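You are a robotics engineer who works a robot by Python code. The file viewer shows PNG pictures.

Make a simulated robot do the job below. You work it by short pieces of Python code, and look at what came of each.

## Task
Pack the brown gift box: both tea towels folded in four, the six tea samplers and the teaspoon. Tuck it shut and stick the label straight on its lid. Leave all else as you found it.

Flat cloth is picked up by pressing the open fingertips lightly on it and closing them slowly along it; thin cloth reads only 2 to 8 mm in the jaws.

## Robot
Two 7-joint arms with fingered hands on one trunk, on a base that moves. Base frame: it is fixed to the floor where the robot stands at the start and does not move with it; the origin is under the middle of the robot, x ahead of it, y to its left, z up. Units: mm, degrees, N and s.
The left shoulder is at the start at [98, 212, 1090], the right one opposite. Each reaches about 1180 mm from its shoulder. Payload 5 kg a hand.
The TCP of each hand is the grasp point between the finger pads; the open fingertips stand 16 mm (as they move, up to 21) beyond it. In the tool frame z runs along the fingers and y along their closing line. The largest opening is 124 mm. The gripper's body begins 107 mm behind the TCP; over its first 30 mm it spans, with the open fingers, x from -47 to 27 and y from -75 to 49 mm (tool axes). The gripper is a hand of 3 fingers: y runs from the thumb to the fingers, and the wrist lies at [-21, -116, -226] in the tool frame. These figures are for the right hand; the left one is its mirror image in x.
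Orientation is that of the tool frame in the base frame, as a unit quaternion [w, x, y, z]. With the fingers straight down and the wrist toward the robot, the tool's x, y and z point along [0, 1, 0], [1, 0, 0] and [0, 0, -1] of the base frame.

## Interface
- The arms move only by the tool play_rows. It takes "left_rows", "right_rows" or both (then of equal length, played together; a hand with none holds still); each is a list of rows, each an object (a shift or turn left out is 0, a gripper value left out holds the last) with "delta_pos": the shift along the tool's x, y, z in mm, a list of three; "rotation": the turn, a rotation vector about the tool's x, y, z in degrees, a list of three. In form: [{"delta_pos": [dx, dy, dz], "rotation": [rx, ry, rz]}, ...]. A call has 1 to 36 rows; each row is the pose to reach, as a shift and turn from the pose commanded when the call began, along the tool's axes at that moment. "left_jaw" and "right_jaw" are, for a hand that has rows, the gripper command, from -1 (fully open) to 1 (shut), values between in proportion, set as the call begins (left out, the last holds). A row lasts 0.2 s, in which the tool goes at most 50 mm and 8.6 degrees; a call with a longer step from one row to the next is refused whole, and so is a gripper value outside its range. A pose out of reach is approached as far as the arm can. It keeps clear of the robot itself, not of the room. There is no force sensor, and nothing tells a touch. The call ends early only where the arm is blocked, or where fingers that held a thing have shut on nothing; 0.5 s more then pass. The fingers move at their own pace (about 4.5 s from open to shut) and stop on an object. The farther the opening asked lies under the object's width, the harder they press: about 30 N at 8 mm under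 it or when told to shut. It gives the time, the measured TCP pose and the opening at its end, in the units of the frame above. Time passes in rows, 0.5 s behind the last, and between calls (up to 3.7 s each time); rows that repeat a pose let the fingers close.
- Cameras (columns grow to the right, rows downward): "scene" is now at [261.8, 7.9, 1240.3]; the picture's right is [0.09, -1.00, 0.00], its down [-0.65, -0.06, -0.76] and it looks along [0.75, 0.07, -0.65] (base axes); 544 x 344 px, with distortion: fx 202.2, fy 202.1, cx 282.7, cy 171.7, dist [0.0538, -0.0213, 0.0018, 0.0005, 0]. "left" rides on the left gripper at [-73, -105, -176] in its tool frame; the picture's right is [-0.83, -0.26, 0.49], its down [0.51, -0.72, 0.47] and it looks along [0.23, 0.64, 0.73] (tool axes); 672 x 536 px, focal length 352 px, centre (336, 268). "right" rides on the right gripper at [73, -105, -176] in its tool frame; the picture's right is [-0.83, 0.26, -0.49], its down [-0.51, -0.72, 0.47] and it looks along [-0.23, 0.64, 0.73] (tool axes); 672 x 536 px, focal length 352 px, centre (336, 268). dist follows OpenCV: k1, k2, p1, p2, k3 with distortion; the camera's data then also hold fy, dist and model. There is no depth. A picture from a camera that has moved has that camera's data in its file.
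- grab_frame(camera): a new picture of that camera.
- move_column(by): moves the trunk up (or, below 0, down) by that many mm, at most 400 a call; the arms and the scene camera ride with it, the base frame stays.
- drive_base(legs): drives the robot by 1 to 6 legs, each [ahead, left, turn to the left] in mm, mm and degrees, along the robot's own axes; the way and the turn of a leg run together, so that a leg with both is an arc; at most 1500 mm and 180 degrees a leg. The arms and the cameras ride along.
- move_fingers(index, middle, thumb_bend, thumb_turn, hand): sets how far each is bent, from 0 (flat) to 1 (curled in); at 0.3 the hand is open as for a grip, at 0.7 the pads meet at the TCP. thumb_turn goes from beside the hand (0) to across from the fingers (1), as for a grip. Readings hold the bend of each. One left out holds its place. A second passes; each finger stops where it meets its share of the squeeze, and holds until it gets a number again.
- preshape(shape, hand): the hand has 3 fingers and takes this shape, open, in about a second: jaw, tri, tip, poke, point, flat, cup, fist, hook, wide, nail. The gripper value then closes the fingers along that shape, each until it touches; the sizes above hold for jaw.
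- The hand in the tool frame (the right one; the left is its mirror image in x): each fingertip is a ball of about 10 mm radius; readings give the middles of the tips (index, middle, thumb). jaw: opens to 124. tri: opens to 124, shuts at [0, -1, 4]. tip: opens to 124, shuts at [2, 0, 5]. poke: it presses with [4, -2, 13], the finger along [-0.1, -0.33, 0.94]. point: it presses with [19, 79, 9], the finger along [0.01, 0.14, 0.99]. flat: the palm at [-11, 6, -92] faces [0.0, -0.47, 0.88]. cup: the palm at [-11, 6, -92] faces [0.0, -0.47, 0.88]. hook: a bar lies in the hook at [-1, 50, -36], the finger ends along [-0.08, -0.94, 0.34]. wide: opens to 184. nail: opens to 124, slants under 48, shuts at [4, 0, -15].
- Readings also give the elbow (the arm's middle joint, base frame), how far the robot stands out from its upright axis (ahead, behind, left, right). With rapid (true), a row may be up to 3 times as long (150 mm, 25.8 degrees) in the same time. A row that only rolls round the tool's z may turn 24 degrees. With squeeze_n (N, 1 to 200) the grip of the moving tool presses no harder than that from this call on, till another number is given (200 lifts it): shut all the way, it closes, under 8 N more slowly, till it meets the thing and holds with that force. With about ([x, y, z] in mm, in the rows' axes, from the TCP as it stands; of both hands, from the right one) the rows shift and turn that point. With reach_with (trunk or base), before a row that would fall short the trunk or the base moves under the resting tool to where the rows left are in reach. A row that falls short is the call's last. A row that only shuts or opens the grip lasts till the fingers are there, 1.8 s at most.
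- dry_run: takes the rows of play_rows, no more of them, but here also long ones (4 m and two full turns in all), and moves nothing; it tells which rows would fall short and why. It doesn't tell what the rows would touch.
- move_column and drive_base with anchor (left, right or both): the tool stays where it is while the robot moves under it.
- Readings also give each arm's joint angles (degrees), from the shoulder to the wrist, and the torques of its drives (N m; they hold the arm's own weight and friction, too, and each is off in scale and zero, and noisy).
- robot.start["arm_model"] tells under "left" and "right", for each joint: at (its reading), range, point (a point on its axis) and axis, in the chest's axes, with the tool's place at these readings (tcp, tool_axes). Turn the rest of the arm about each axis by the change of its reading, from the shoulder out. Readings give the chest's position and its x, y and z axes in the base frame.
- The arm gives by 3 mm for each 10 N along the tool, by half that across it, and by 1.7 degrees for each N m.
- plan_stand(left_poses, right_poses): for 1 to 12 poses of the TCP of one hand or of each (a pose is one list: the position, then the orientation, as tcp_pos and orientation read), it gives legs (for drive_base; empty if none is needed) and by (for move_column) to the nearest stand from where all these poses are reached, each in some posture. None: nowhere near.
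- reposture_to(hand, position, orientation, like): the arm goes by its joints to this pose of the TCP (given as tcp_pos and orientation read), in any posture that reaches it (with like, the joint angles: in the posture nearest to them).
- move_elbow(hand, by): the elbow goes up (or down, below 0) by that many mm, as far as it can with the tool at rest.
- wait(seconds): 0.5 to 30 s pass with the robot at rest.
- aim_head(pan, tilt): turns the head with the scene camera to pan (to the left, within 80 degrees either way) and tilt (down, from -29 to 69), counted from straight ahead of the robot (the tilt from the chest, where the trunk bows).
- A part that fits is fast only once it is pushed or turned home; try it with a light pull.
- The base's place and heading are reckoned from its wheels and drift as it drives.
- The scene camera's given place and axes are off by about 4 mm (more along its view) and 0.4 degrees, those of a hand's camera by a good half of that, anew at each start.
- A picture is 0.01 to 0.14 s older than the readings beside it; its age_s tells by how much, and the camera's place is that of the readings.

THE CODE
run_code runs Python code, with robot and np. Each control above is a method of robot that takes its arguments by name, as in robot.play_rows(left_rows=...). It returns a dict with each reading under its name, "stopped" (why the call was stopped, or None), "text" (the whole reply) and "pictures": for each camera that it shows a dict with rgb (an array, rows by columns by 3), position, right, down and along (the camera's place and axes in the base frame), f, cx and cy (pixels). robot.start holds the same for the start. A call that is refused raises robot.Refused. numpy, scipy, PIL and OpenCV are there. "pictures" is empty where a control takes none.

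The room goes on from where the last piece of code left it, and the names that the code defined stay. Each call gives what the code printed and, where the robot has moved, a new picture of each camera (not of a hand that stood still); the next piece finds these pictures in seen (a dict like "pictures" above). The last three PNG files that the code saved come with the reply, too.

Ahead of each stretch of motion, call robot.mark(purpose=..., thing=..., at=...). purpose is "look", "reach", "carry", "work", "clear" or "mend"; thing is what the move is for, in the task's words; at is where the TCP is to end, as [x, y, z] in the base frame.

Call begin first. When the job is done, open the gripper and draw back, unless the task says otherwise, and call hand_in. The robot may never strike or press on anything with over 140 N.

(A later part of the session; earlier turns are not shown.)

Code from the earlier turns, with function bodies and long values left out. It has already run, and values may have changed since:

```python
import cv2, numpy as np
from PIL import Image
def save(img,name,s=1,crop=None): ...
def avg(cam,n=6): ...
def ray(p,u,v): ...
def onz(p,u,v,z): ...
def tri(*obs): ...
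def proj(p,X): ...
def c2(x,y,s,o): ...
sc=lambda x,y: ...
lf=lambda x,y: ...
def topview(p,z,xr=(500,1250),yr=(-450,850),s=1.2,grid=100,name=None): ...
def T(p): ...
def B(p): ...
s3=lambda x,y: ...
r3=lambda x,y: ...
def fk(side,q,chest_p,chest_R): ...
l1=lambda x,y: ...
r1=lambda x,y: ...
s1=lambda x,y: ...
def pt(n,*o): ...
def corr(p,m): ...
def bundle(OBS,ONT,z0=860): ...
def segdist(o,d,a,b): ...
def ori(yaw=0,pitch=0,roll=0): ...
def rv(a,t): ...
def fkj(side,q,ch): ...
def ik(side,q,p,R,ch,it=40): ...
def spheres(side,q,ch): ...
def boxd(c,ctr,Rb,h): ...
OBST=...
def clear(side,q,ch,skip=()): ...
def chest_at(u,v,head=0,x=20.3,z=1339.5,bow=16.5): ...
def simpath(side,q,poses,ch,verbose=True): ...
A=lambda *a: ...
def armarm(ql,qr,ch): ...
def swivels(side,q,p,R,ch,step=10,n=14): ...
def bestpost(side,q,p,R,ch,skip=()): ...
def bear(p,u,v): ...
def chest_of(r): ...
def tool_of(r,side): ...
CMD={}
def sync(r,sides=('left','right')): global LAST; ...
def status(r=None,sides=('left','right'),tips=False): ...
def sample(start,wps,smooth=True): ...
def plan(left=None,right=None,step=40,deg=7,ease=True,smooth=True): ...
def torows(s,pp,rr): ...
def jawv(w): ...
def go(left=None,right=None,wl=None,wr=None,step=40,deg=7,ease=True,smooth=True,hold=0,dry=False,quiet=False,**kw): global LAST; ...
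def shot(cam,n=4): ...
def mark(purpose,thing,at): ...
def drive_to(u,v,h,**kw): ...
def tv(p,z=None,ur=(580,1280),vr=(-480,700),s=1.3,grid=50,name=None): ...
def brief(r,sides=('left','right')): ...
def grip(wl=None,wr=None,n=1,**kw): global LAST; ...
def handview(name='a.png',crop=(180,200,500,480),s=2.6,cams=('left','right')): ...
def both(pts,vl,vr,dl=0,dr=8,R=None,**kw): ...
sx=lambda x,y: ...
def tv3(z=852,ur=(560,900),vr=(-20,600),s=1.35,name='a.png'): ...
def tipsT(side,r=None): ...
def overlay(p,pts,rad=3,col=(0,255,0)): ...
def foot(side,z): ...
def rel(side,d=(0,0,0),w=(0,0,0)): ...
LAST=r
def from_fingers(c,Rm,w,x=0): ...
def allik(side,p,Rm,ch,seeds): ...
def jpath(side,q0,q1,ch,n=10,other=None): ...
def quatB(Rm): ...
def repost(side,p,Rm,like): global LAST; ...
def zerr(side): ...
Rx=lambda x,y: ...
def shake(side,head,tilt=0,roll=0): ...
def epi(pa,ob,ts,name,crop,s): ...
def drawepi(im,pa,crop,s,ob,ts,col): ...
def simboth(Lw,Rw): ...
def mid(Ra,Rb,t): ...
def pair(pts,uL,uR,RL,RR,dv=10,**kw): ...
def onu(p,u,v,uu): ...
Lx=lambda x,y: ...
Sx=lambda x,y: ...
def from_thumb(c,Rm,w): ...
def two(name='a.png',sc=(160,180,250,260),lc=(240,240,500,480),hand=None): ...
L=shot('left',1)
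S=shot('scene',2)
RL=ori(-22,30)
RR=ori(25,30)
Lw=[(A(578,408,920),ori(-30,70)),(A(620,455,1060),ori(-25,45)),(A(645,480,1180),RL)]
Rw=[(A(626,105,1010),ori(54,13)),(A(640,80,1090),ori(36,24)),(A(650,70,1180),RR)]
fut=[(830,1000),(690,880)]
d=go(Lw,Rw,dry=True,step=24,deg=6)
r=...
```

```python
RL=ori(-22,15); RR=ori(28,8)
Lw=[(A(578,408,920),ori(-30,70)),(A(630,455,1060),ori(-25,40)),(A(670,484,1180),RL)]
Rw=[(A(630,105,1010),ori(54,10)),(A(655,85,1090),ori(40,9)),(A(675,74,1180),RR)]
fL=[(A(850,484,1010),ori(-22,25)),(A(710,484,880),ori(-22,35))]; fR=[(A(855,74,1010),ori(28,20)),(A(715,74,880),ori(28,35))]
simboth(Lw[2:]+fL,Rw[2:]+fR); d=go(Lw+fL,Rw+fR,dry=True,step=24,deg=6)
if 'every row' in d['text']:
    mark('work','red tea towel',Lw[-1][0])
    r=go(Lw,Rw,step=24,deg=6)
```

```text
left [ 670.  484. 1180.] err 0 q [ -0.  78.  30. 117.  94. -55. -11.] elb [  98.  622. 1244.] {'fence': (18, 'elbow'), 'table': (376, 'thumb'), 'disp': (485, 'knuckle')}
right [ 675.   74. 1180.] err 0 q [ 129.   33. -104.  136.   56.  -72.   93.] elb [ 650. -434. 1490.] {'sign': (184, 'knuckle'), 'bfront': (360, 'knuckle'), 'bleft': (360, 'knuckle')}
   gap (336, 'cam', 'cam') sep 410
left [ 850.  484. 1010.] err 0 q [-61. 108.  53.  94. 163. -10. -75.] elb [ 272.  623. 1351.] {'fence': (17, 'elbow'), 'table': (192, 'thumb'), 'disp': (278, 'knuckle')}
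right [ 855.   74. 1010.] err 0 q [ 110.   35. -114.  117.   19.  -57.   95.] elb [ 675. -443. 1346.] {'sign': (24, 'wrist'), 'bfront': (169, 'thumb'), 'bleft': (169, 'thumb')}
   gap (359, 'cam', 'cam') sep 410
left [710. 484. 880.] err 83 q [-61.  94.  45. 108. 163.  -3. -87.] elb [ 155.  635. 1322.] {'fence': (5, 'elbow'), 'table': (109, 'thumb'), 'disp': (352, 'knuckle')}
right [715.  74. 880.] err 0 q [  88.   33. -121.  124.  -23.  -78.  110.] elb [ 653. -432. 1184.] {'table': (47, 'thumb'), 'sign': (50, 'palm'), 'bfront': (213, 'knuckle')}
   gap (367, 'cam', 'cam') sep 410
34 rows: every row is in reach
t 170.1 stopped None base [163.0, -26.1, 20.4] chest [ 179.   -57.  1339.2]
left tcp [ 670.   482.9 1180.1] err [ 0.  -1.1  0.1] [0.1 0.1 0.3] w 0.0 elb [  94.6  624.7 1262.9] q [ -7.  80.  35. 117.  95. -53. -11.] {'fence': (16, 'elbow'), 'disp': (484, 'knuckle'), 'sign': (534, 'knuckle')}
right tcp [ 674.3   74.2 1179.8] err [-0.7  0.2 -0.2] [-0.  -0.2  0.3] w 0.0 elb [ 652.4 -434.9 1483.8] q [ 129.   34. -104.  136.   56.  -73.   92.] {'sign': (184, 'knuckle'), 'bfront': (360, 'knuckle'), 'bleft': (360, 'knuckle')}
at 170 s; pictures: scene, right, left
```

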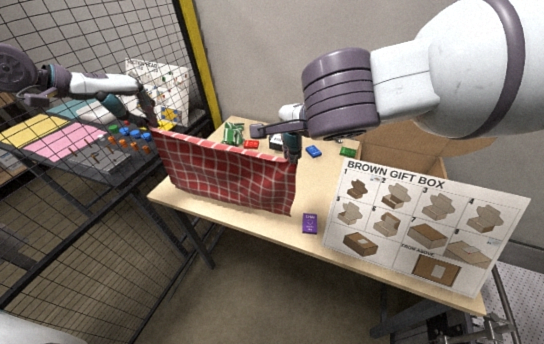

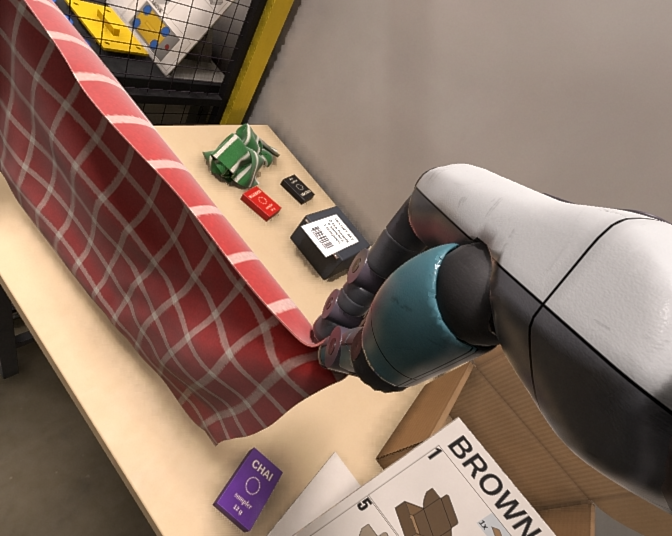

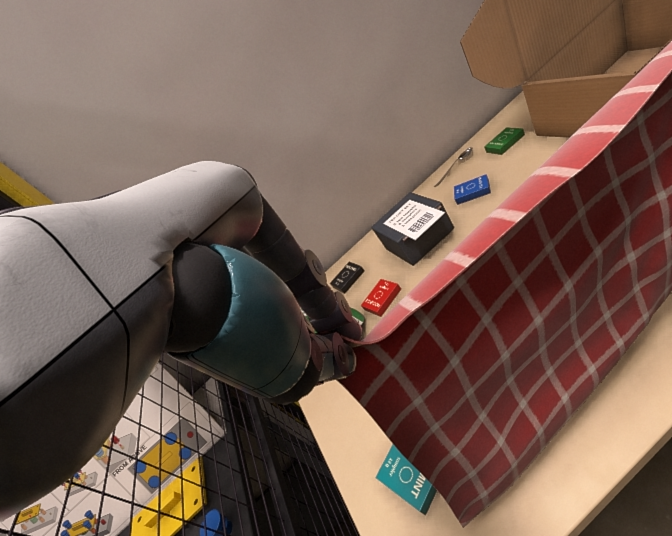

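```python
S=shot('scene',1); L=shot('left',1); R=shot('right',1)
save(S['rgb'],'a.png',7,(140,110,320,230))
Image.fromarray(np.hstack([cv2.resize(L['rgb'][436:536,410:530],None,fx=5,fy=5),cv2.resize(R['rgb'][380:480,160:280],None,fx=5,fy=5)])).save('b.png')
```

```text
at 172 s; pictures: a.png, b.png
```

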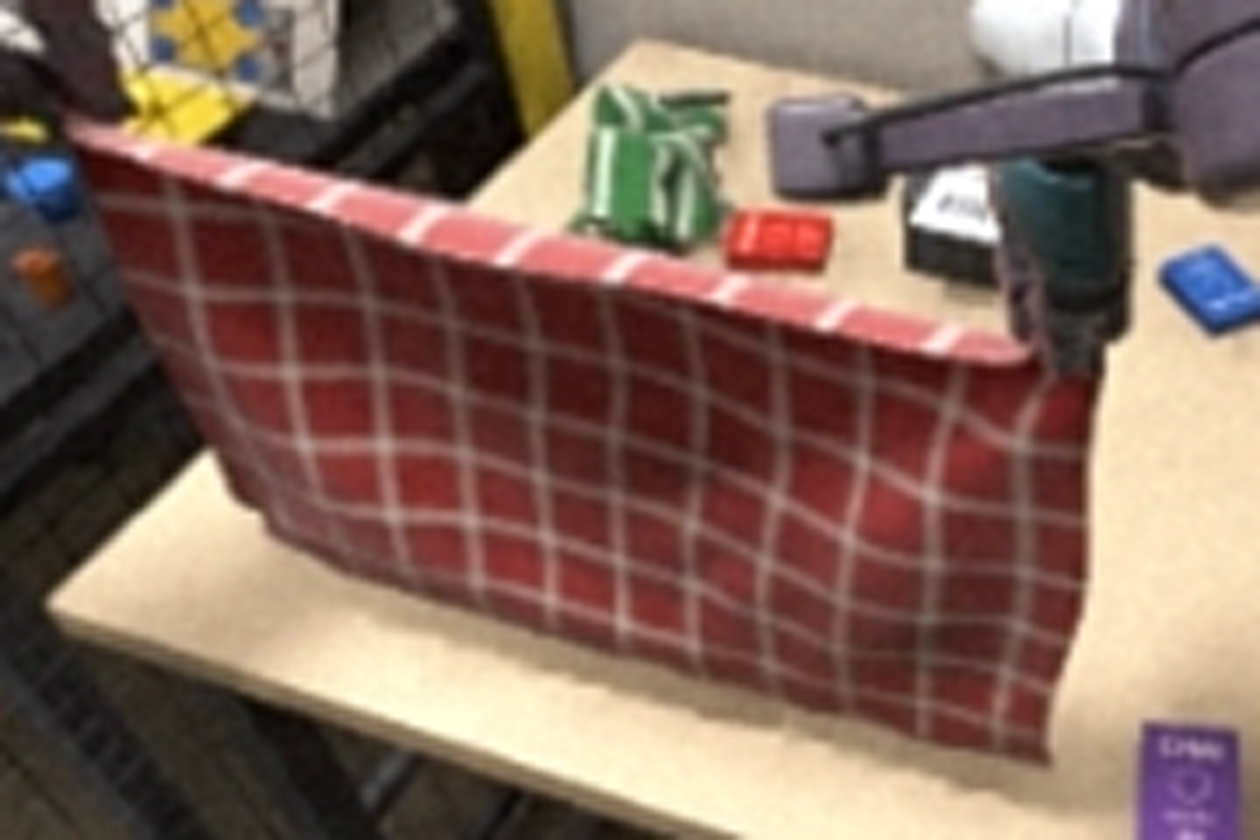

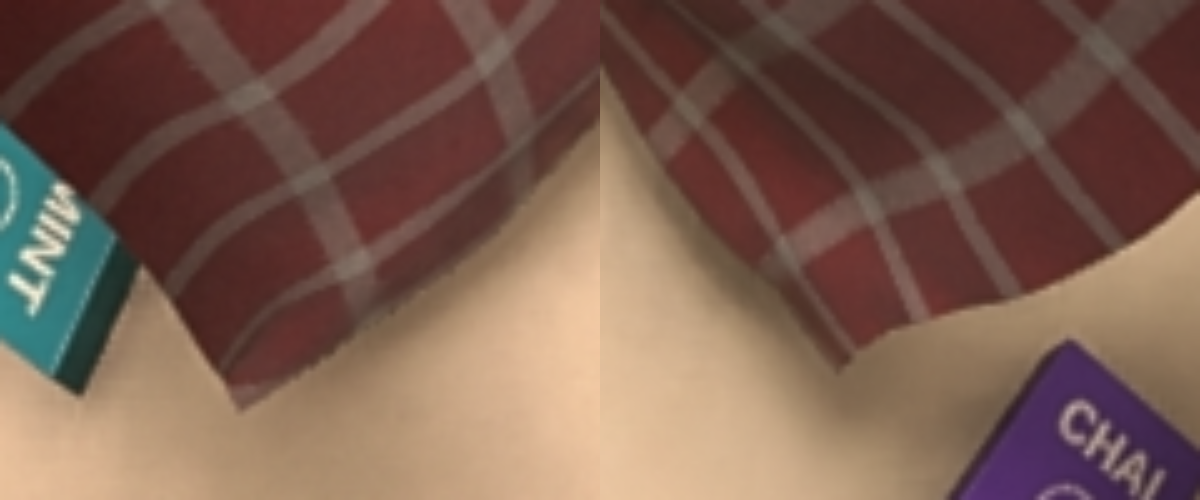

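```python
Sx=lambda x,y:(S,*c2(x,y,7,(140,110))); Lx=lambda x,y:(L,*c2(x,y,5,(410,436))); Rx=lambda x,y:(R,*c2(x-600,y,5,(160,380)))
pt('R corner',Sx(1052,766),Rx(838,375)); pt('R x1',Sx(1003,728),Rx(785,248)); pt('R x2',Sx(1015,678),Rx(868,203)); pt('R x3',Sx(1020,626),Rx(940,170)); pt('R e1',Sx(1000,756),Rx(765,272))
pt('L corner',Sx(240,503),Lx(241,412)); pt('L x1',Sx(265,500),Lx(352,267)); pt('L x2',Sx(245,452),Lx(306,184)); pt('L e1',Sx(272,533),Lx(372,322))
```

```text
R corner [671.4  69.2 899.7] [0.7, 0.7]
R x1 [672.5  96.3 916.8] [2.4, 2.4]
R x2 [677.   91.7 953.9] [1.9, 1.9]
R x3 [ 670.2   86.9 1004.4] [1.0, 1.0]
R e1 [675.7  97.4 887.2] [1.0, 1.0]
L corner [660.8 517.  933.7] [4.8, 4.8]
L x1 [652.8 483.1 958.2] [3.3, 3.3]
L x2 [652.  478.2 995.1] [3.7, 3.7]
L e1 [652.6 488.4 932.8] [1.8, 1.8]
at 172 s; pictures: none, as the robot has not moved
```

```python
RL=ori(-20,12); RR=ori(28,10)
pts=[(660,1156),(698,1133),(765,1070),(838,992),(832,968),(795,955),(762,940)]
Lw=[(A(u,484,z),RL) for u,z in pts]; Rw=[(A(u+4,75,z),RR) for u,z in pts]
simboth([Lw[3],Lw[-1]],[Rw[3],Rw[-1]]); d=go(Lw,Rw,dry=True,step=20)
if 'every row' in d['text']:
    mark('work','red tea towel',Lw[-1][0])
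    r=go(Lw,Rw,step=20)
    L=shot('left',1); R=shot('right',1); S=shot('scene',2); tv3()
```

```text
left [838. 484. 992.] err 0 q [-48. 115.  38.  94. 125. -13. -30.] elb [ 309.  608. 1401.] {'fence': (32, 'elbow'), 'table': (192, 'thumb'), 'disp': (261, 'knuckle')}
right [842.  75. 992.] err 0 q [ 112.   33. -114.  114.   34.  -56.   88.] elb [ 681. -427. 1356.] {'sign': (29, 'wrist'), 'bfront': (172, 'thumb'), 'bleft': (172, 'thumb')}
   gap (328, 'cam', 'cam') sep 409
left [762. 484. 940.] err 0 q [-45. 109.  29. 102. 120.  -7. -30.] elb [ 259.  623. 1386.] {'fence': (17, 'elbow'), 'table': (140, 'thumb'), 'disp': (293, 'knuckle')}
right [766.  75. 940.] err 0 q [ 106.   32. -115.  121.   24.  -63.   95.] elb [ 682. -423. 1312.] {'sign': (54, 'palm'), 'table': (142, 'thumb'), 'bfront': (180, 'knuckle')}
   gap (328, 'cam', 'cam') sep 409
20 rows: every row is in reach
t 176.6 stopped None base [163.0, -26.1, 20.4] chest [ 179.1  -57.  1339.4]
left tcp [762.6 483.1 939.9] err [ 0.6 -0.9 -0.1] [-0.  -0.4  0. ] w 0.0 elb [ 256.6  624.4 1382.2] q [-46. 108.  31. 102. 117.  -7. -27.] {'fence': (16, 'elbow'), 'disp': (292, 'knuckle'), 'wall': (488, 'knuckle')}
right tcp [765.8  74.2 939.2] err [-0.2 -0.8 -0.8] [-0.4 -0.1  0.1] w 0.0 elb [ 682.8 -421.5 1314. ] q [ 106.   32. -116.  121.   24.  -63.   95.] {'sign': (54, 'palm'), 'bfront': (179, 'knuckle'), 'bleft': (179, 'knuckle')}
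at 177 s; pictures: scene, right, left, a.png
```

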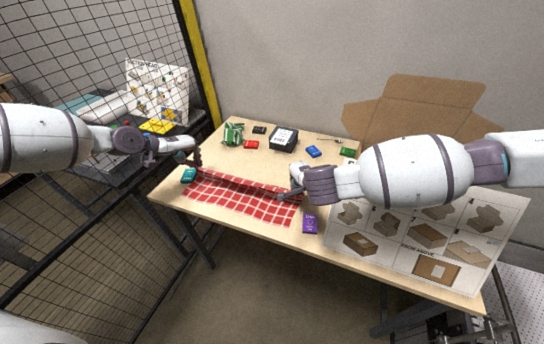

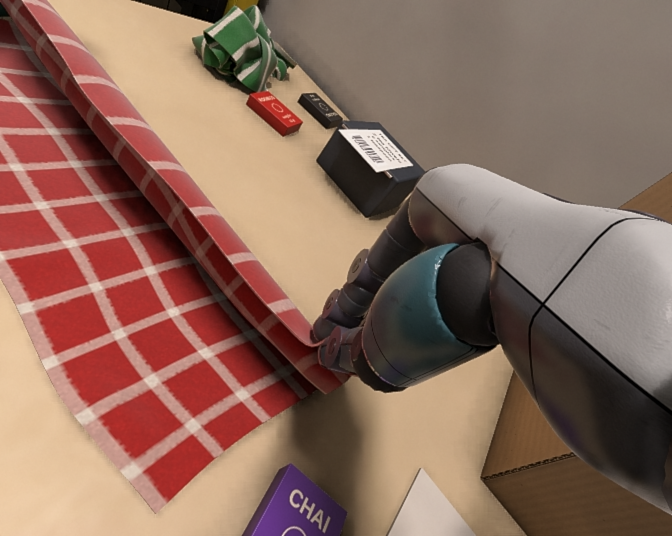

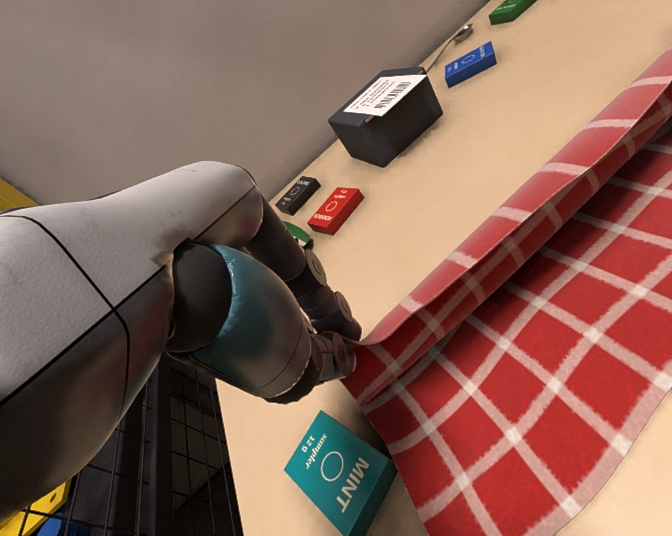

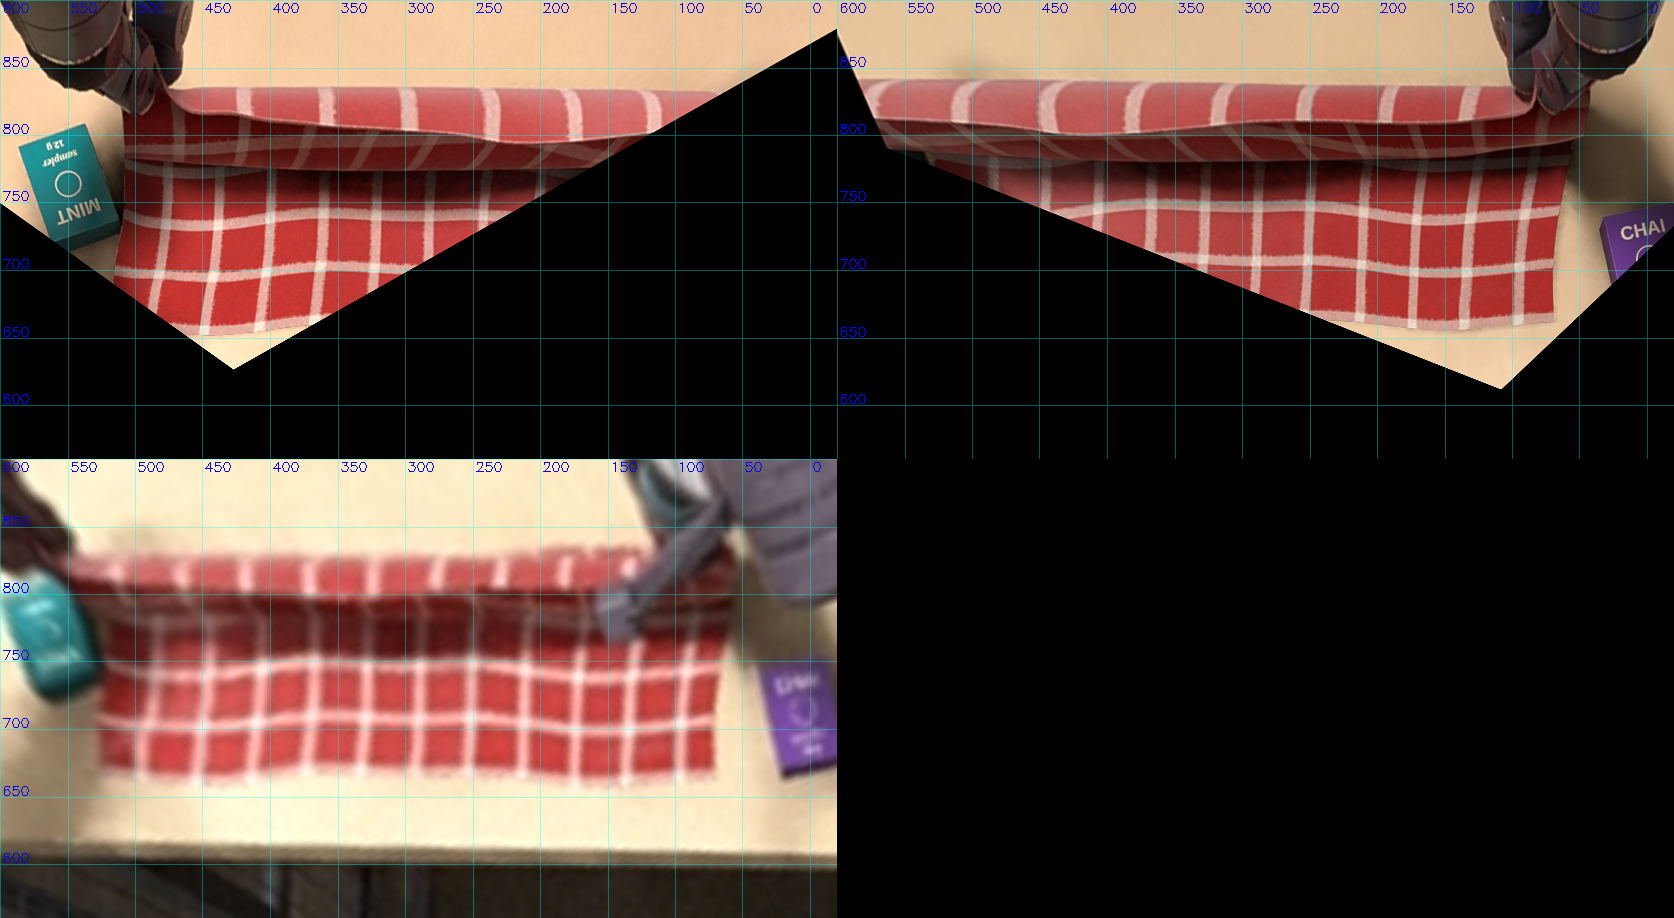

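```python
Lw=[(A(720,492,915),RL),(A(686,497,886),RL),(A(680,498,874),RL)]; Rw=[(A(726,83,915),RR),(A(694,88,886),RR),(A(688,89,874),RR)]
d=go(Lw,Rw,dry=True,step=15)
r=go(Lw,Rw,step=15,quiet=True); brief(r)
mark('clear','red tea towel',[620,490,950])
r=go([rel('left',w=(-4,1,1))],[rel('right',w=(-4,-1,1))],wl=26,wr=26,step=1,ease=False,quiet=True); brief(r)
r=go([rel('left',w=(-42,4,5)),(A(625,490,960),ori(-35,0))],[rel('right',w=(-42,-4,5)),(A(630,80,960),RR)],step=18)
L=shot('left',1); R=shot('right',1); S=shot('scene',2); tv3(854)
```

```text
9 rows: every row is in reach
left cmd [680. 498. 874.] err [ 0.6 -0.5  0.9] [-0.  -0.4 -0. ] w 0.0 [[-7.8, 4.2, 5.1], [18.4, 0.2, 3.8], [1.5, -8.7, 3.7]] [16.45, 11.17, 14.2, -1.64, -0.38, 0.7, -0.21]
right cmd [688.  89. 874.] err [-0.8  0.1  0.7] [0.1 0.1 0.1] w 0.0 [[7.6, 6.1, 5.2], [-17.2, 1.0, 3.1], [-1.0, -7.6, 3.1]] [33.06, 2.12, 13.81, 3.86, -0.81, -1.14, 0.06]
left cmd [676. 499. 875.] err [ 0.9 -0.  -0.1] [-0.  -0.4 -0. ] w 26.1 [[-8.4, 22.1, 4.8], [15.8, 22.7, 4.7], [-0.4, -23.3, 3.6]] [16.98, 11.65, 14.79, 0.83, -0.06, 0.57, 0.03]
right cmd [684.  88. 875.] err [-0.3 -0.3  0.8] [0.1 0.1 0. ] w 28.0 [[8.9, 23.8, 5.3], [-16.2, 22.6, 3.6], [0.1, -23.6, 4.1]] [33.35, 1.13, 14.88, 4.19, -1.11, -0.73, 0.17]
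t 183.4 stopped None base [163.0, -26.0, 20.4] chest [ 178.6  -56.3 1340.4]
left tcp [625.8 490.5 960. ] err [0.8 0.5 0. ] [ 0.  -0.1 -0.1] w 26.1 elb [ 125.8  633.6 1324.1] q [-40.  90.  37. 111. 104. -39. -34.] {'fence': (6, 'elbow'), 'disp': (395, 'knuckle'), 'sign': (502, 'knuckle')}
right tcp [629.8  79.5 959.4] err [-0.2 -0.5 -0.6] [0.1 0.1 0. ] w 28.0 elb [ 689.4 -393.3 1290.1] q [ 102.   28. -114.  136.   20.  -81.  103.] {'sign': (110, 'elbow'), 'bfront': (277, 'knuckle'), 'bleft': (277, 'knuckle')}
at 183 s; pictures: scene, right, left, a.png
```

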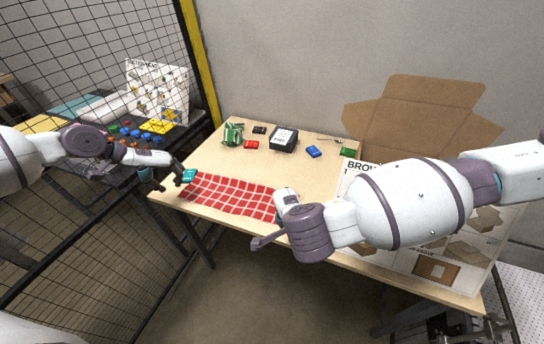

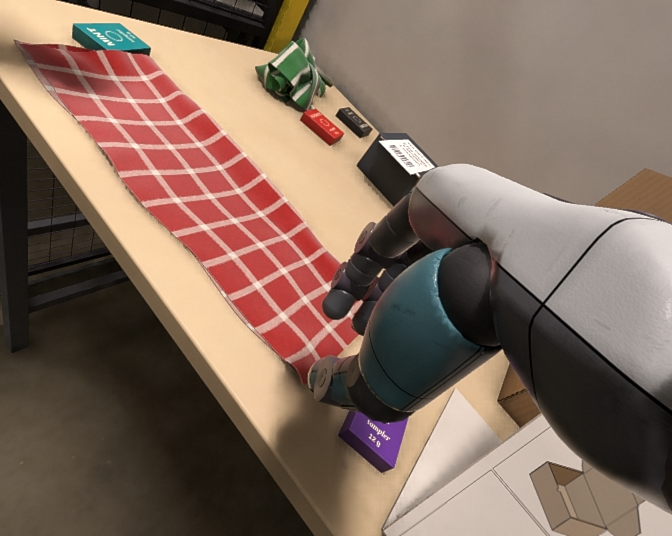

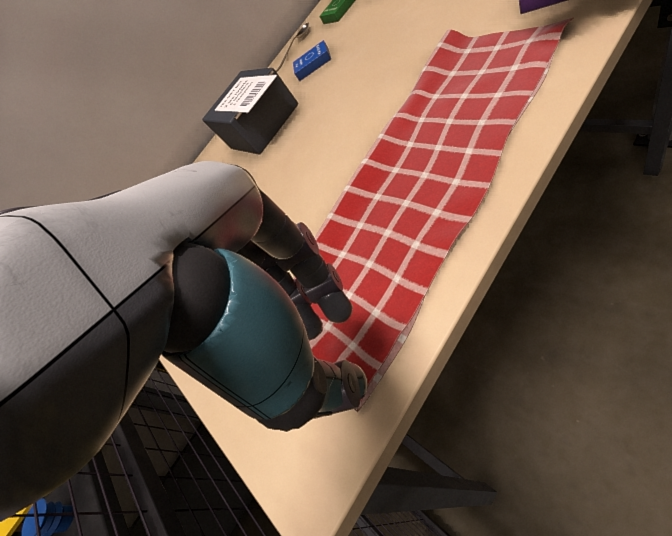

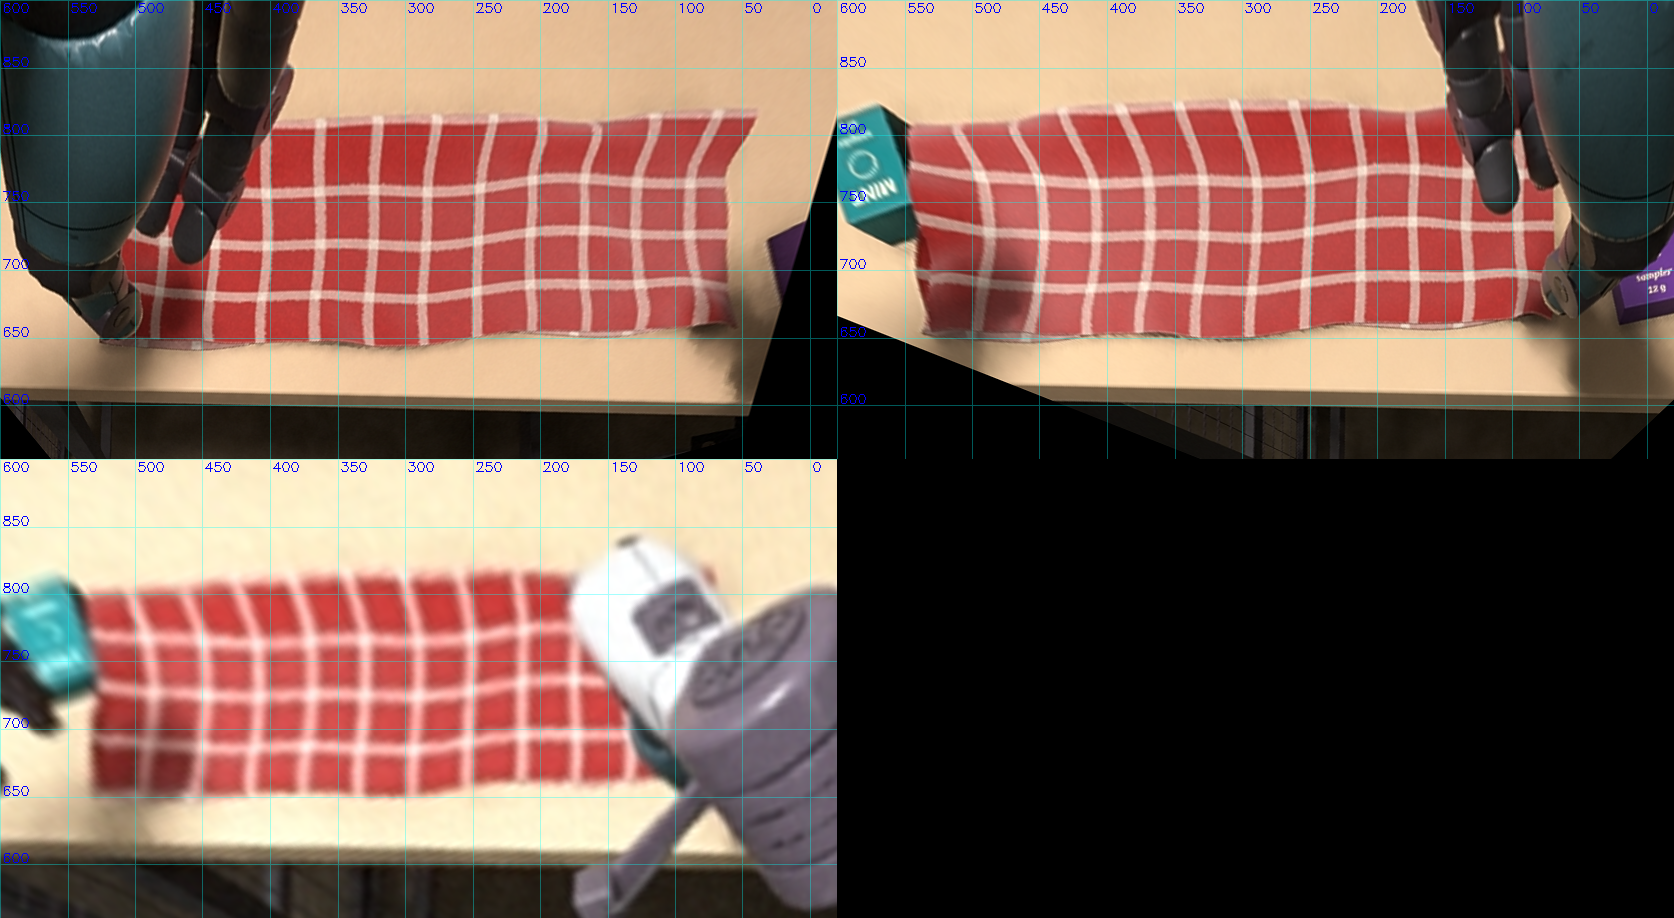

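```python
for k in ('lid','flaps','bfront','bleft','bright','disp'): OBST[k]=(OBST[k][0]+[3,-6,0],)+OBST[k][1:]
poses=[(A(982,-380,1090),ori(-85,5)),(A(982,-270,985),ori(-85,0)),(A(982,-178,890),ori(-85,-8))]
for u,v,h in [(260,-40,0),(300,-30,0),(340,-30,0),(300,20,-10),(340,0,-15),(300,-50,9)]:
    c_=chest_at(u,v,h); print('stand',u,v,h)
    for p,Rm in poses:
        q=bestpost('left',A(75,10,-60,70,75,-65,-35),p,Rm,c_,skip=('table','bleft','bfront','flaps','lid','bright'))
        print('  ',None if q is None else (np.round(q),np.round(fkj('left',q,c_)[2][3]),clear('left',q,c_,('table',))))
```

```text
stand 260 -40 0
   (array([107.,   1., -95.,  67., 110., -47., -27.]), array([ 778.,  143., 1337.]), {'lid': (44, 'wrist'), 'flaps': (59, 'knuckle'), 'sign': (155, 'cam')})
   (array([ 95.,  11., -87.,  75.,  94., -54., -27.]), array([ 766.,  227., 1237.]), {'lid': (40, 'fore'), 'flaps': (41, 'wrist'), 'sign': (92, 'cam')})
   (array([ 91.,  16., -91.,  75.,  91., -55., -30.]), array([ 752.,  268., 1207.]), {'bleft': (-2, 'thumb'), 'flaps': (35, 'fore'), 'lid': (41, 'wrist')})
stand 300 -30 0
   (array([104.,   2., -90.,  74., 100., -48., -18.]), array([ 818.,  164., 1313.]), {'lid': (44, 'wrist'), 'flaps': (59, 'knuckle'), 'sign': (155, 'cam')})
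   (array([ 90.,  12., -82.,  81.,  85., -57., -20.]), array([ 797.,  244., 1204.]), {'lid': (40, 'fore'), 'flaps': (41, 'wrist'), 'sign': (92, 'cam')})
   (array([ 78.,  16., -73.,  82.,  74., -67., -26.]), array([ 756.,  279., 1117.]), {'bleft': (-2, 'thumb'), 'flaps': (35, 'fore'), 'lid': (41, 'wrist')})
stand 340 -30 0
   (array([100.,   4., -85.,  81.,  90., -52., -10.]), array([ 856.,  178., 1282.]), {'lid': (44, 'wrist'), 'flaps': (59, 'knuckle'), 'sign': (155, 'cam')})
   (array([ 85.,  13., -76.,  88.,  77., -62., -15.]), array([ 823.,  254., 1166.]), {'lid': (40, 'fore'), 'flaps': (41, 'wrist'), 'sign': (92, 'cam')})
   (array([ 72.,  17., -68.,  89.,  67., -72., -22.]), array([ 772.,  286., 1079.]), {'bleft': (-3, 'thumb'), 'flaps': (35, 'fore'), 'lid': (41, 'wrist')})
stand 300 20 -10
   (array([100.,   9., -84.,  75.,  90., -52., -11.]), array([ 851.,  176., 1283.]), {'lid': (44, 'wrist'), 'flaps': (59, 'knuckle'), 'sign': (155, 'cam')})
   (array([ 81.,  16., -68.,  84.,  73., -65., -16.]), array([ 816.,  248., 1144.]), {'lid': (40, 'fore'), 'flaps': (41, 'wrist'), 'sign': (92, 'cam')})
   (array([ 72.,  21., -64.,  85.,  67., -70., -21.]), array([ 782.,  293., 1089.]), {'bleft': (-2, 'thumb'), 'flaps': (35, 'fore'), 'lid': (41, 'wrist')})
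stand 340 0 -15
   (array([ 94.,  18., -77.,  88.,  80., -57.,  -2.]), array([ 904.,  186., 1244.]), {'lid': (37, 'fore'), 'flaps': (59, 'knuckle'), 'sign': (155, 'cam')})
   (array([ 73.,  24., -60.,  96.,  67., -70., -11.]), array([ 850.,  253., 1104.]), {'lid': (40, 'fore'), 'flaps': (41, 'wrist'), 'sign': (92, 'cam')})
   (array([ 68.,  31., -63.,  97.,  66., -70., -15.]), array([ 824.,  313., 1083.]), {'bleft': (-2, 'thumb'), 'flaps': (35, 'fore'), 'lid': (41, 'wrist')})
stand 300 -50 9
   (array([104.,  -7., -91.,  69., 104., -49., -24.]), array([ 785.,  148., 1314.]), {'lid': (44, 'wrist'), 'flaps': (59, 'knuckle'), 'sign': (155, 'cam')})
   (array([ 95.,   3., -89.,  76.,  94., -53., -26.]), array([ 771.,  230., 1237.]), {'lid': (40, 'fore'), 'flaps': (41, 'wrist'), 'sign': (92, 'cam')})
   (array([ 87.,   8., -88.,  77.,  85., -59., -29.]), array([ 747.,  270., 1177.]), {'bleft': (-2, 'thumb'), 'flaps': (35, 'fore'), 'lid': (41, 'wrist')})
at 183 s; pictures: none, as the robot has not moved
```

```python
Lw=[(A(690,370,960),ori(-70,0)),(A(723,295,885),ori(-90,0))]
Rw=[(A(700,-80,1230),ori(45,5)),(A(767,-540,1260),ori(65,0))]
Lw=[(A(680,400,975),ori(-62,0)),(A(723,295,890),ori(-90,0))]
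Rw3=[(A(640,60,1150),ori(35,8)),(A(700,-200,1250),ori(50,4)),(A(767,-540,1260),ori(65,0))]
Lw3=[(A(660,450,975),ori(-50,0)),(A(700,350,960),ori(-76,0)),(A(723,295,890),ori(-90,0))]
simboth(Lw3,Rw3); go(Lw3,Rw3,dry=True)
ql=simpath('left',LAST['left_joint angles'],Lw3+[(A(723,295,1150),ori(-90,0))],chest_of(LAST),False)
simpath('left',ql,[(A(950,100,1300),ori(-85,0))]+poses,chest_at(290,-50,9))
o,d_=bear(*s3(1500,385)); print([np.round(o+d_*(uu-o[0])/d_[0]) for uu in (1200,1250)])
```

```text
left [660. 450. 975.] err 0 q [-43. 100.  38. 107. 120. -40. -53.] elb [ 199.  633. 1366.] {'fence': (7, 'elbow'), 'table': (178, 'knuckle'), 'disp': (359, 'knuckle')}
right [ 640.   60. 1150.] err 0 q [ 122.   37. -102.  141.   50.  -73.   88.] elb [ 656. -460. 1436.] {'sign': (177, 'knuckle'), 'table': (354, 'thumb'), 'bfront': (357, 'knuckle')}
   gap (317, 'upper', 'cam') sep 428
left [700. 350. 960.] err 0 q [-54. 116.  46. 103. 134. -45. -76.] elb [ 324.  605. 1389.] {'fence': (35, 'elbow'), 'table': (163, 'knuckle'), 'disp': (301, 'knuckle')}
right [ 700. -200. 1250.] err 0 q [ 135.   78. -101.  134.   94.  -59.   18.] elb [ 423. -698. 1394.] {'sign': (196, 'knuckle'), 'lid': (341, 'knuckle'), 'bfront': (366, 'knuckle')}
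   gap (528, 'knuckle', 'knuckle') sep 622
left [723. 295. 890.] err 0 q [-63. 127.  46.  96. 142. -45. -91.] elb [ 415.  564. 1370.] {'fence': (76, 'elbow'), 'table': (93, 'knuckle'), 'disp': (263, 'palm')}
right [ 767. -540. 1260.] err 0 q [ 135.   92. -100.   98.  119.  -84.  -46.] elb [ 326. -733. 1340.] {'sign': (199, 'knuckle'), 'lid': (302, 'knuckle'), 'flaps': (313, 'knuckle')}
   gap (562, 'upper', 'upper') sep 914
22 rows: every row is in reach
left [ 950.  100. 1300.] err 0 q [-39. 144.  63.  91. 147. -61. -55.] elb [ 598.  470. 1549.] {'fence': (172, 'elbow'), 'flaps': (229, 'knuckle'), 'lid': (230, 'knuckle')}
left [ 982. -380. 1090.] err 787 q [-65. 146. 133. 113.  69. -67.  -3.] elb [ 654.  473. 1419.] {'fence': (167, 'elbow'), 'wall': (398, 'knuckle'), 'lid': (461, 'knuckle')}
left [ 982. -270.  985.] err 244 q [-65. 146.  68. 113. 101. -18. -22.] elb [ 666.  467. 1382.] {'sign': (56, 'thumb'), 'bfront': (139, 'knuckle'), 'bleft': (139, 'knuckle')}
left [ 982. -178.  890.] err 221 q [-65. 146.  61. 111.  99. -21. -25.] elb [ 665.  469. 1378.] {'sign': (69, 'palm'), 'bfront': (83, 'knuckle'), 'bleft': (83, 'knuckle')}
[array([ 1200., -1429.,   638.]), array([ 1250., -1502.,   607.])]
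at 183 s; pictures: scene
```

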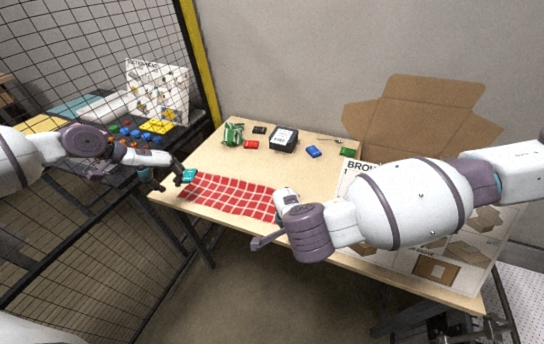

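```python
ch=chest_of(LAST); pp=A(723,295,935); Rg=ori(-90,0)
q1,e=ik('left',A(50,48,-38,100,80,-72,-50),pp,Rg,ch,it=100); print(q1,e)
jpath('left',LAST['left_joint angles'],q1,ch,8)
ql=simpath('left',q1,[(A(723,295,1150),ori(-90,0))],ch)
simpath('left',ql,[(A(950,100,1300),ori(-85,0))]+poses,chest_at(290,-50,9));
```

```text
[ 54.   50.6 -37.6  98.3  94.8 -85.9 -66.7] 0.03251630806064582
0.0 [626. 491. 960.] [ 126.  634. 1324.] {'fence': (6, 'elbow'), 'table': (163, 'knuckle'), 'disp': (400, 'knuckle')} (337, 'knuckle', 'knuckle')
0.1 [602. 520. 951.] [  98.  629. 1296.] {'fence': (11, 'elbow'), 'table': (154, 'knuckle'), 'disp': (429, 'knuckle')} (353, 'upper', 'cam')
0.2 [587. 528. 936.] [  83.  622. 1258.] {'fence': (18, 'elbow'), 'table': (138, 'knuckle'), 'disp': (441, 'knuckle')} (351, 'upper', 'cam')
0.4 [584. 516. 917.] [  85.  613. 1214.] {'fence': (23, 'fore'), 'table': (119, 'knuckle'), 'disp': (435, 'knuckle')} (343, 'upper', 'cam')
0.5 [595. 487. 900.] [ 105.  603. 1170.] {'fence': (36, 'fore'), 'table': (103, 'knuckle'), 'disp': (412, 'knuckle')} (332, 'upper', 'cam')
0.6 [619. 446. 891.] [ 142.  590. 1132.] {'fence': (50, 'elbow'), 'table': (94, 'knuckle'), 'disp': (376, 'knuckle')} (297, 'knuckle', 'knuckle')
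0.8 [651. 397. 893.] [ 194.  576. 1105.] {'fence': (64, 'elbow'), 'table': (97, 'knuckle'), 'disp': (335, 'knuckle')} (248, 'knuckle', 'knuckle')
0.9 [687. 345. 908.] [ 256.  560. 1092.] {'fence': (80, 'elbow'), 'table': (112, 'knuckle'), 'disp': (298, 'knuckle')} (195, 'knuckle', 'knuckle')
1.0 [723. 295. 935.] [ 325.  541. 1098.] {'fence': (99, 'elbow'), 'table': (138, 'knuckle'), 'disp': (276, 'knuckle')} (147, 'knuckle', 'knuckle')
left [ 723.  295. 1150.] err 0 q [ 70.  51. -33. 102. 105. -99. -53.] elb [ 378.  553. 1171.] {'fence': (87, 'elbow'), 'table': (308, 'elbow'), 'sign': (311, 'knuckle')}
left [ 950.  100. 1300.] err 0 q [  92.   27.  -42.   91.   98. -100.  -31.] elb [ 688.  429. 1248.] {'fence': (211, 'elbow'), 'flaps': (229, 'knuckle'), 'lid': (230, 'knuckle')}
left [ 982. -380. 1090.] err 0 q [ 85. -12. -62.  67.  74. -71. -26.] elb [ 745.  103. 1179.] {'lid': (44, 'wrist'), 'sign': (58, 'fore'), 'flaps': (59, 'knuckle')}
left [ 982. -270.  985.] err 0 q [ 78.  -1. -65.  75.  73. -72. -30.] elb [ 725.  189. 1121.] {'lid': (40, 'fore'), 'flaps': (41, 'wrist'), 'sign': (45, 'fore')}
left [ 982. -178.  890.] err 0 q [ 75.   5. -68.  75.  70. -73. -34.] elb [ 705.  239. 1094.] {'bleft': (-2, 'thumb'), 'flaps': (35, 'fore'), 'lid': (41, 'wrist')}
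at 183 s; pictures: none, as the robot has not moved
```

```python
mark('clear','red tea towel',Rw3[-1][0])
r=go(None,Rw3,wr=50,step=45)
pp=A(723,295,960); q1,e=ik('left',q1,pp,Rg,ch,it=100)
mark('reach','red tea towel',[723,295,865])
r=repost('left',pp,Rg,q1)
L=shot('left',2); R=shot('right',1); S=shot('scene',3); tv3(855)
```

```text
t 188.3 stopped None base [163.0, -26.1, 20.4] chest [ 178.6  -56.6 1340. ]
right tcp [ 766.2 -540.2 1259.7] err [-0.8 -0.2 -0.3] [ 0.3 -0.1 -0.2] w 49.1 elb [ 324.4 -733.5 1342. ] q [123.  92. -88.  98. 120. -83. -46.] {'sign': (199, 'knuckle'), 'lid': (303, 'knuckle'), 'flaps': (314, 'knuckle')}
t 194.4 stopped None base [163.0, -26.1, 20.4] chest [ 178.7  -56.5 1340. ]
left tcp [723.3 294.8 960.1] err [ 0.3 -0.2  0.1] [ 0.1 -0.1 -0. ] w 26.1 elb [ 329.3  540.1 1100.2] q [ 55.  50. -36. 100.  95. -88. -65.] {'fence': (99, 'elbow'), 'disp': (284, 'knuckle'), 'sign': (286, 'knuckle')}
at 194 s; pictures: scene, right, left, a.png
```

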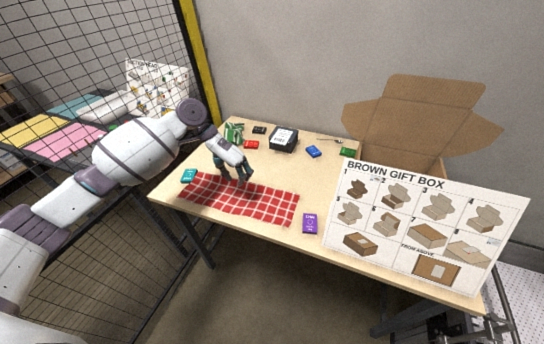

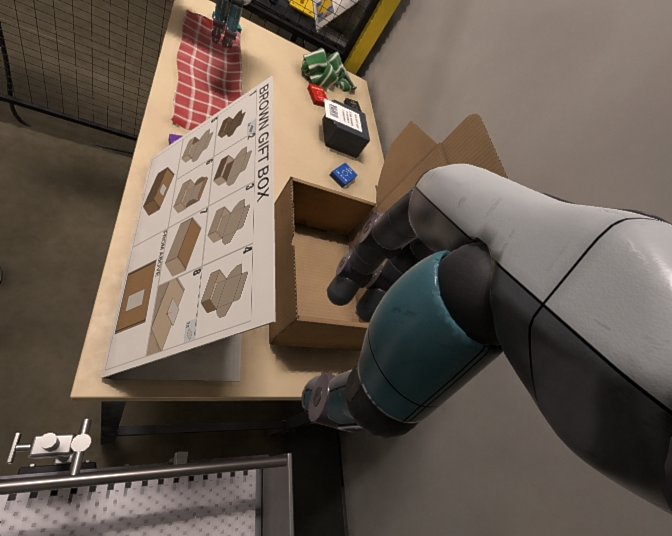

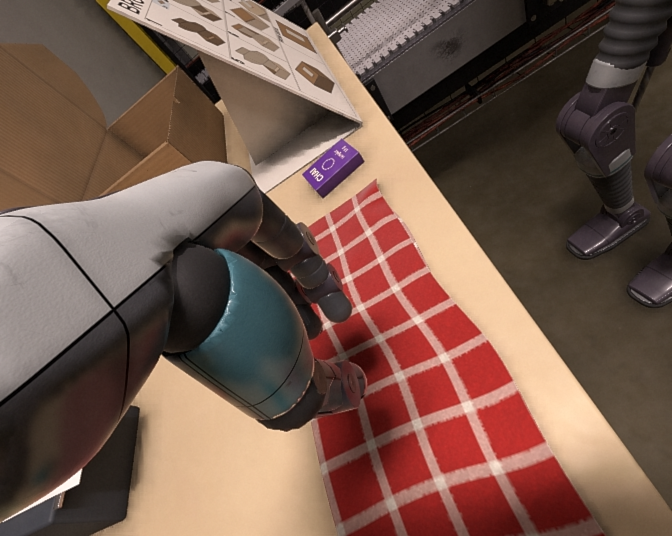

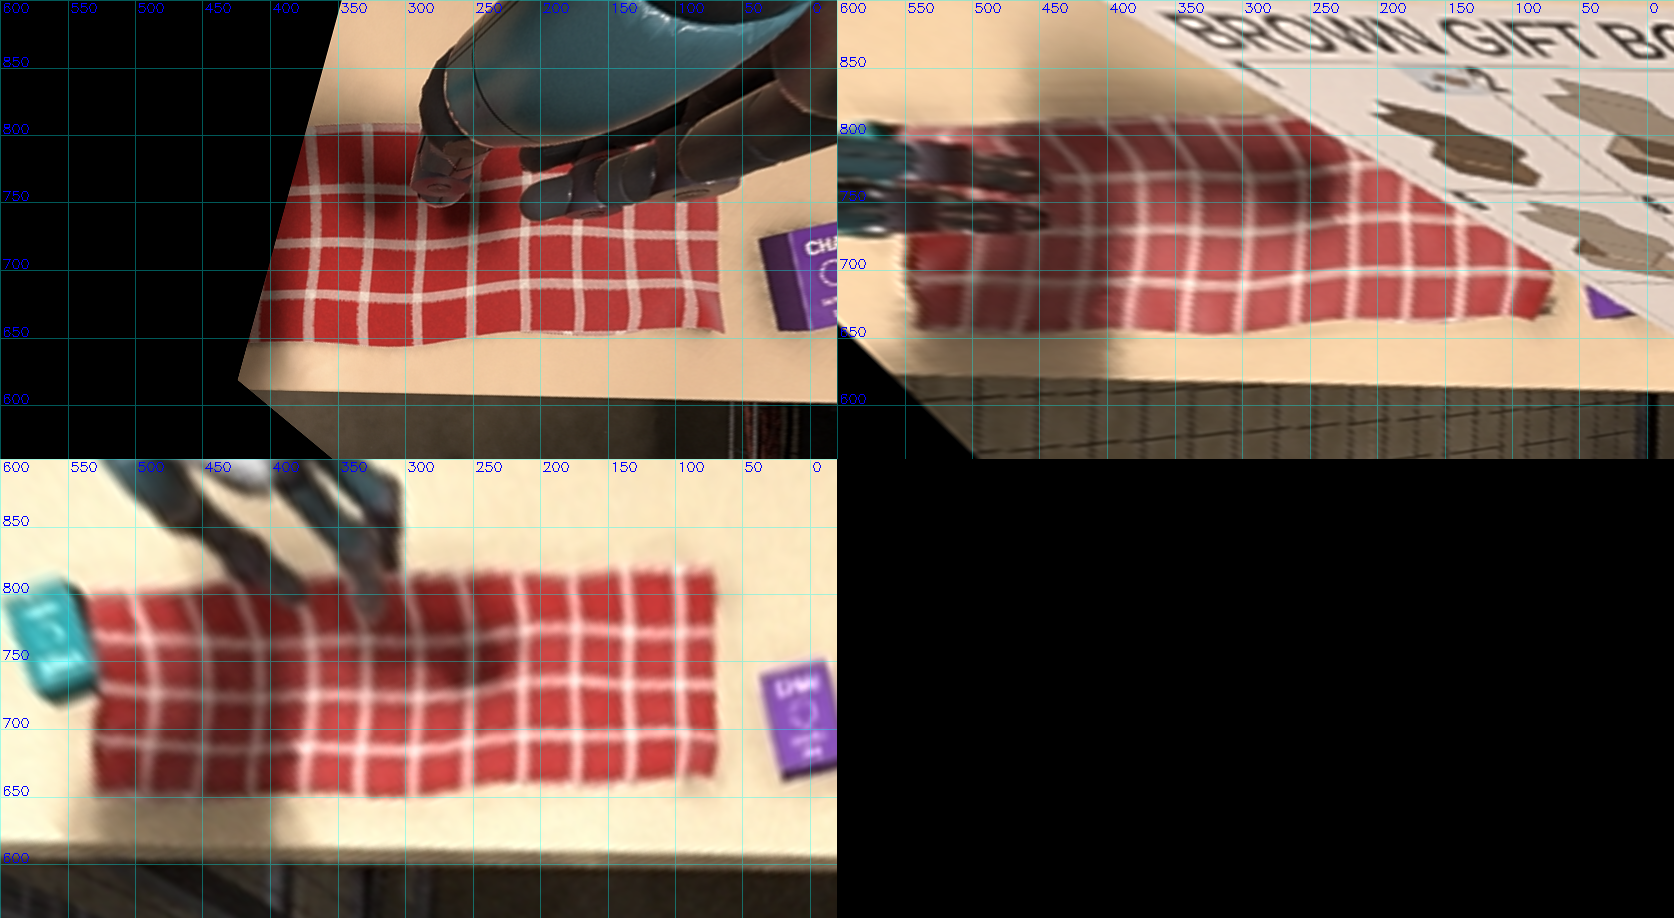

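```python
Rg=ori(-88,0)
r=go([(A(721,296,885),Rg),(A(721,296,865),Rg)],wl=60,step=11,quiet=True); brief(r,['left'])
r=grip(wl=0,n=3)
L=shot('left',1); S=shot('scene',2); two(sc=(170,140,310,240),lc=(240,240,560,520))
```

```text
left cmd [721. 296. 865.] err [ 0.2 -0.4  3. ] [ 0.1 -0.  -0.2] w 57.1 [[-7.4, 40.4, 4.6], [16.4, 39.8, 5.3], [-0.7, -40.6, 3.8]] [24.14, 18.86, 12.14, 7.03, 0.16, -0.28, -0.01]
t 200.6 None
left cmd [721. 296. 865.] err [ 0.7 -0.5  3.4] [-0.1 -0.2 -0.2] w 0.0 [[-6.0, 6.7, 4.7], [13.2, 3.6, 5.7], [-0.6, -11.9, 4.2]] [22.88, 19.13, 11.8, 6.43, 0.02, -0.53, -0.1]
at 201 s; pictures: scene, left, a.png
```

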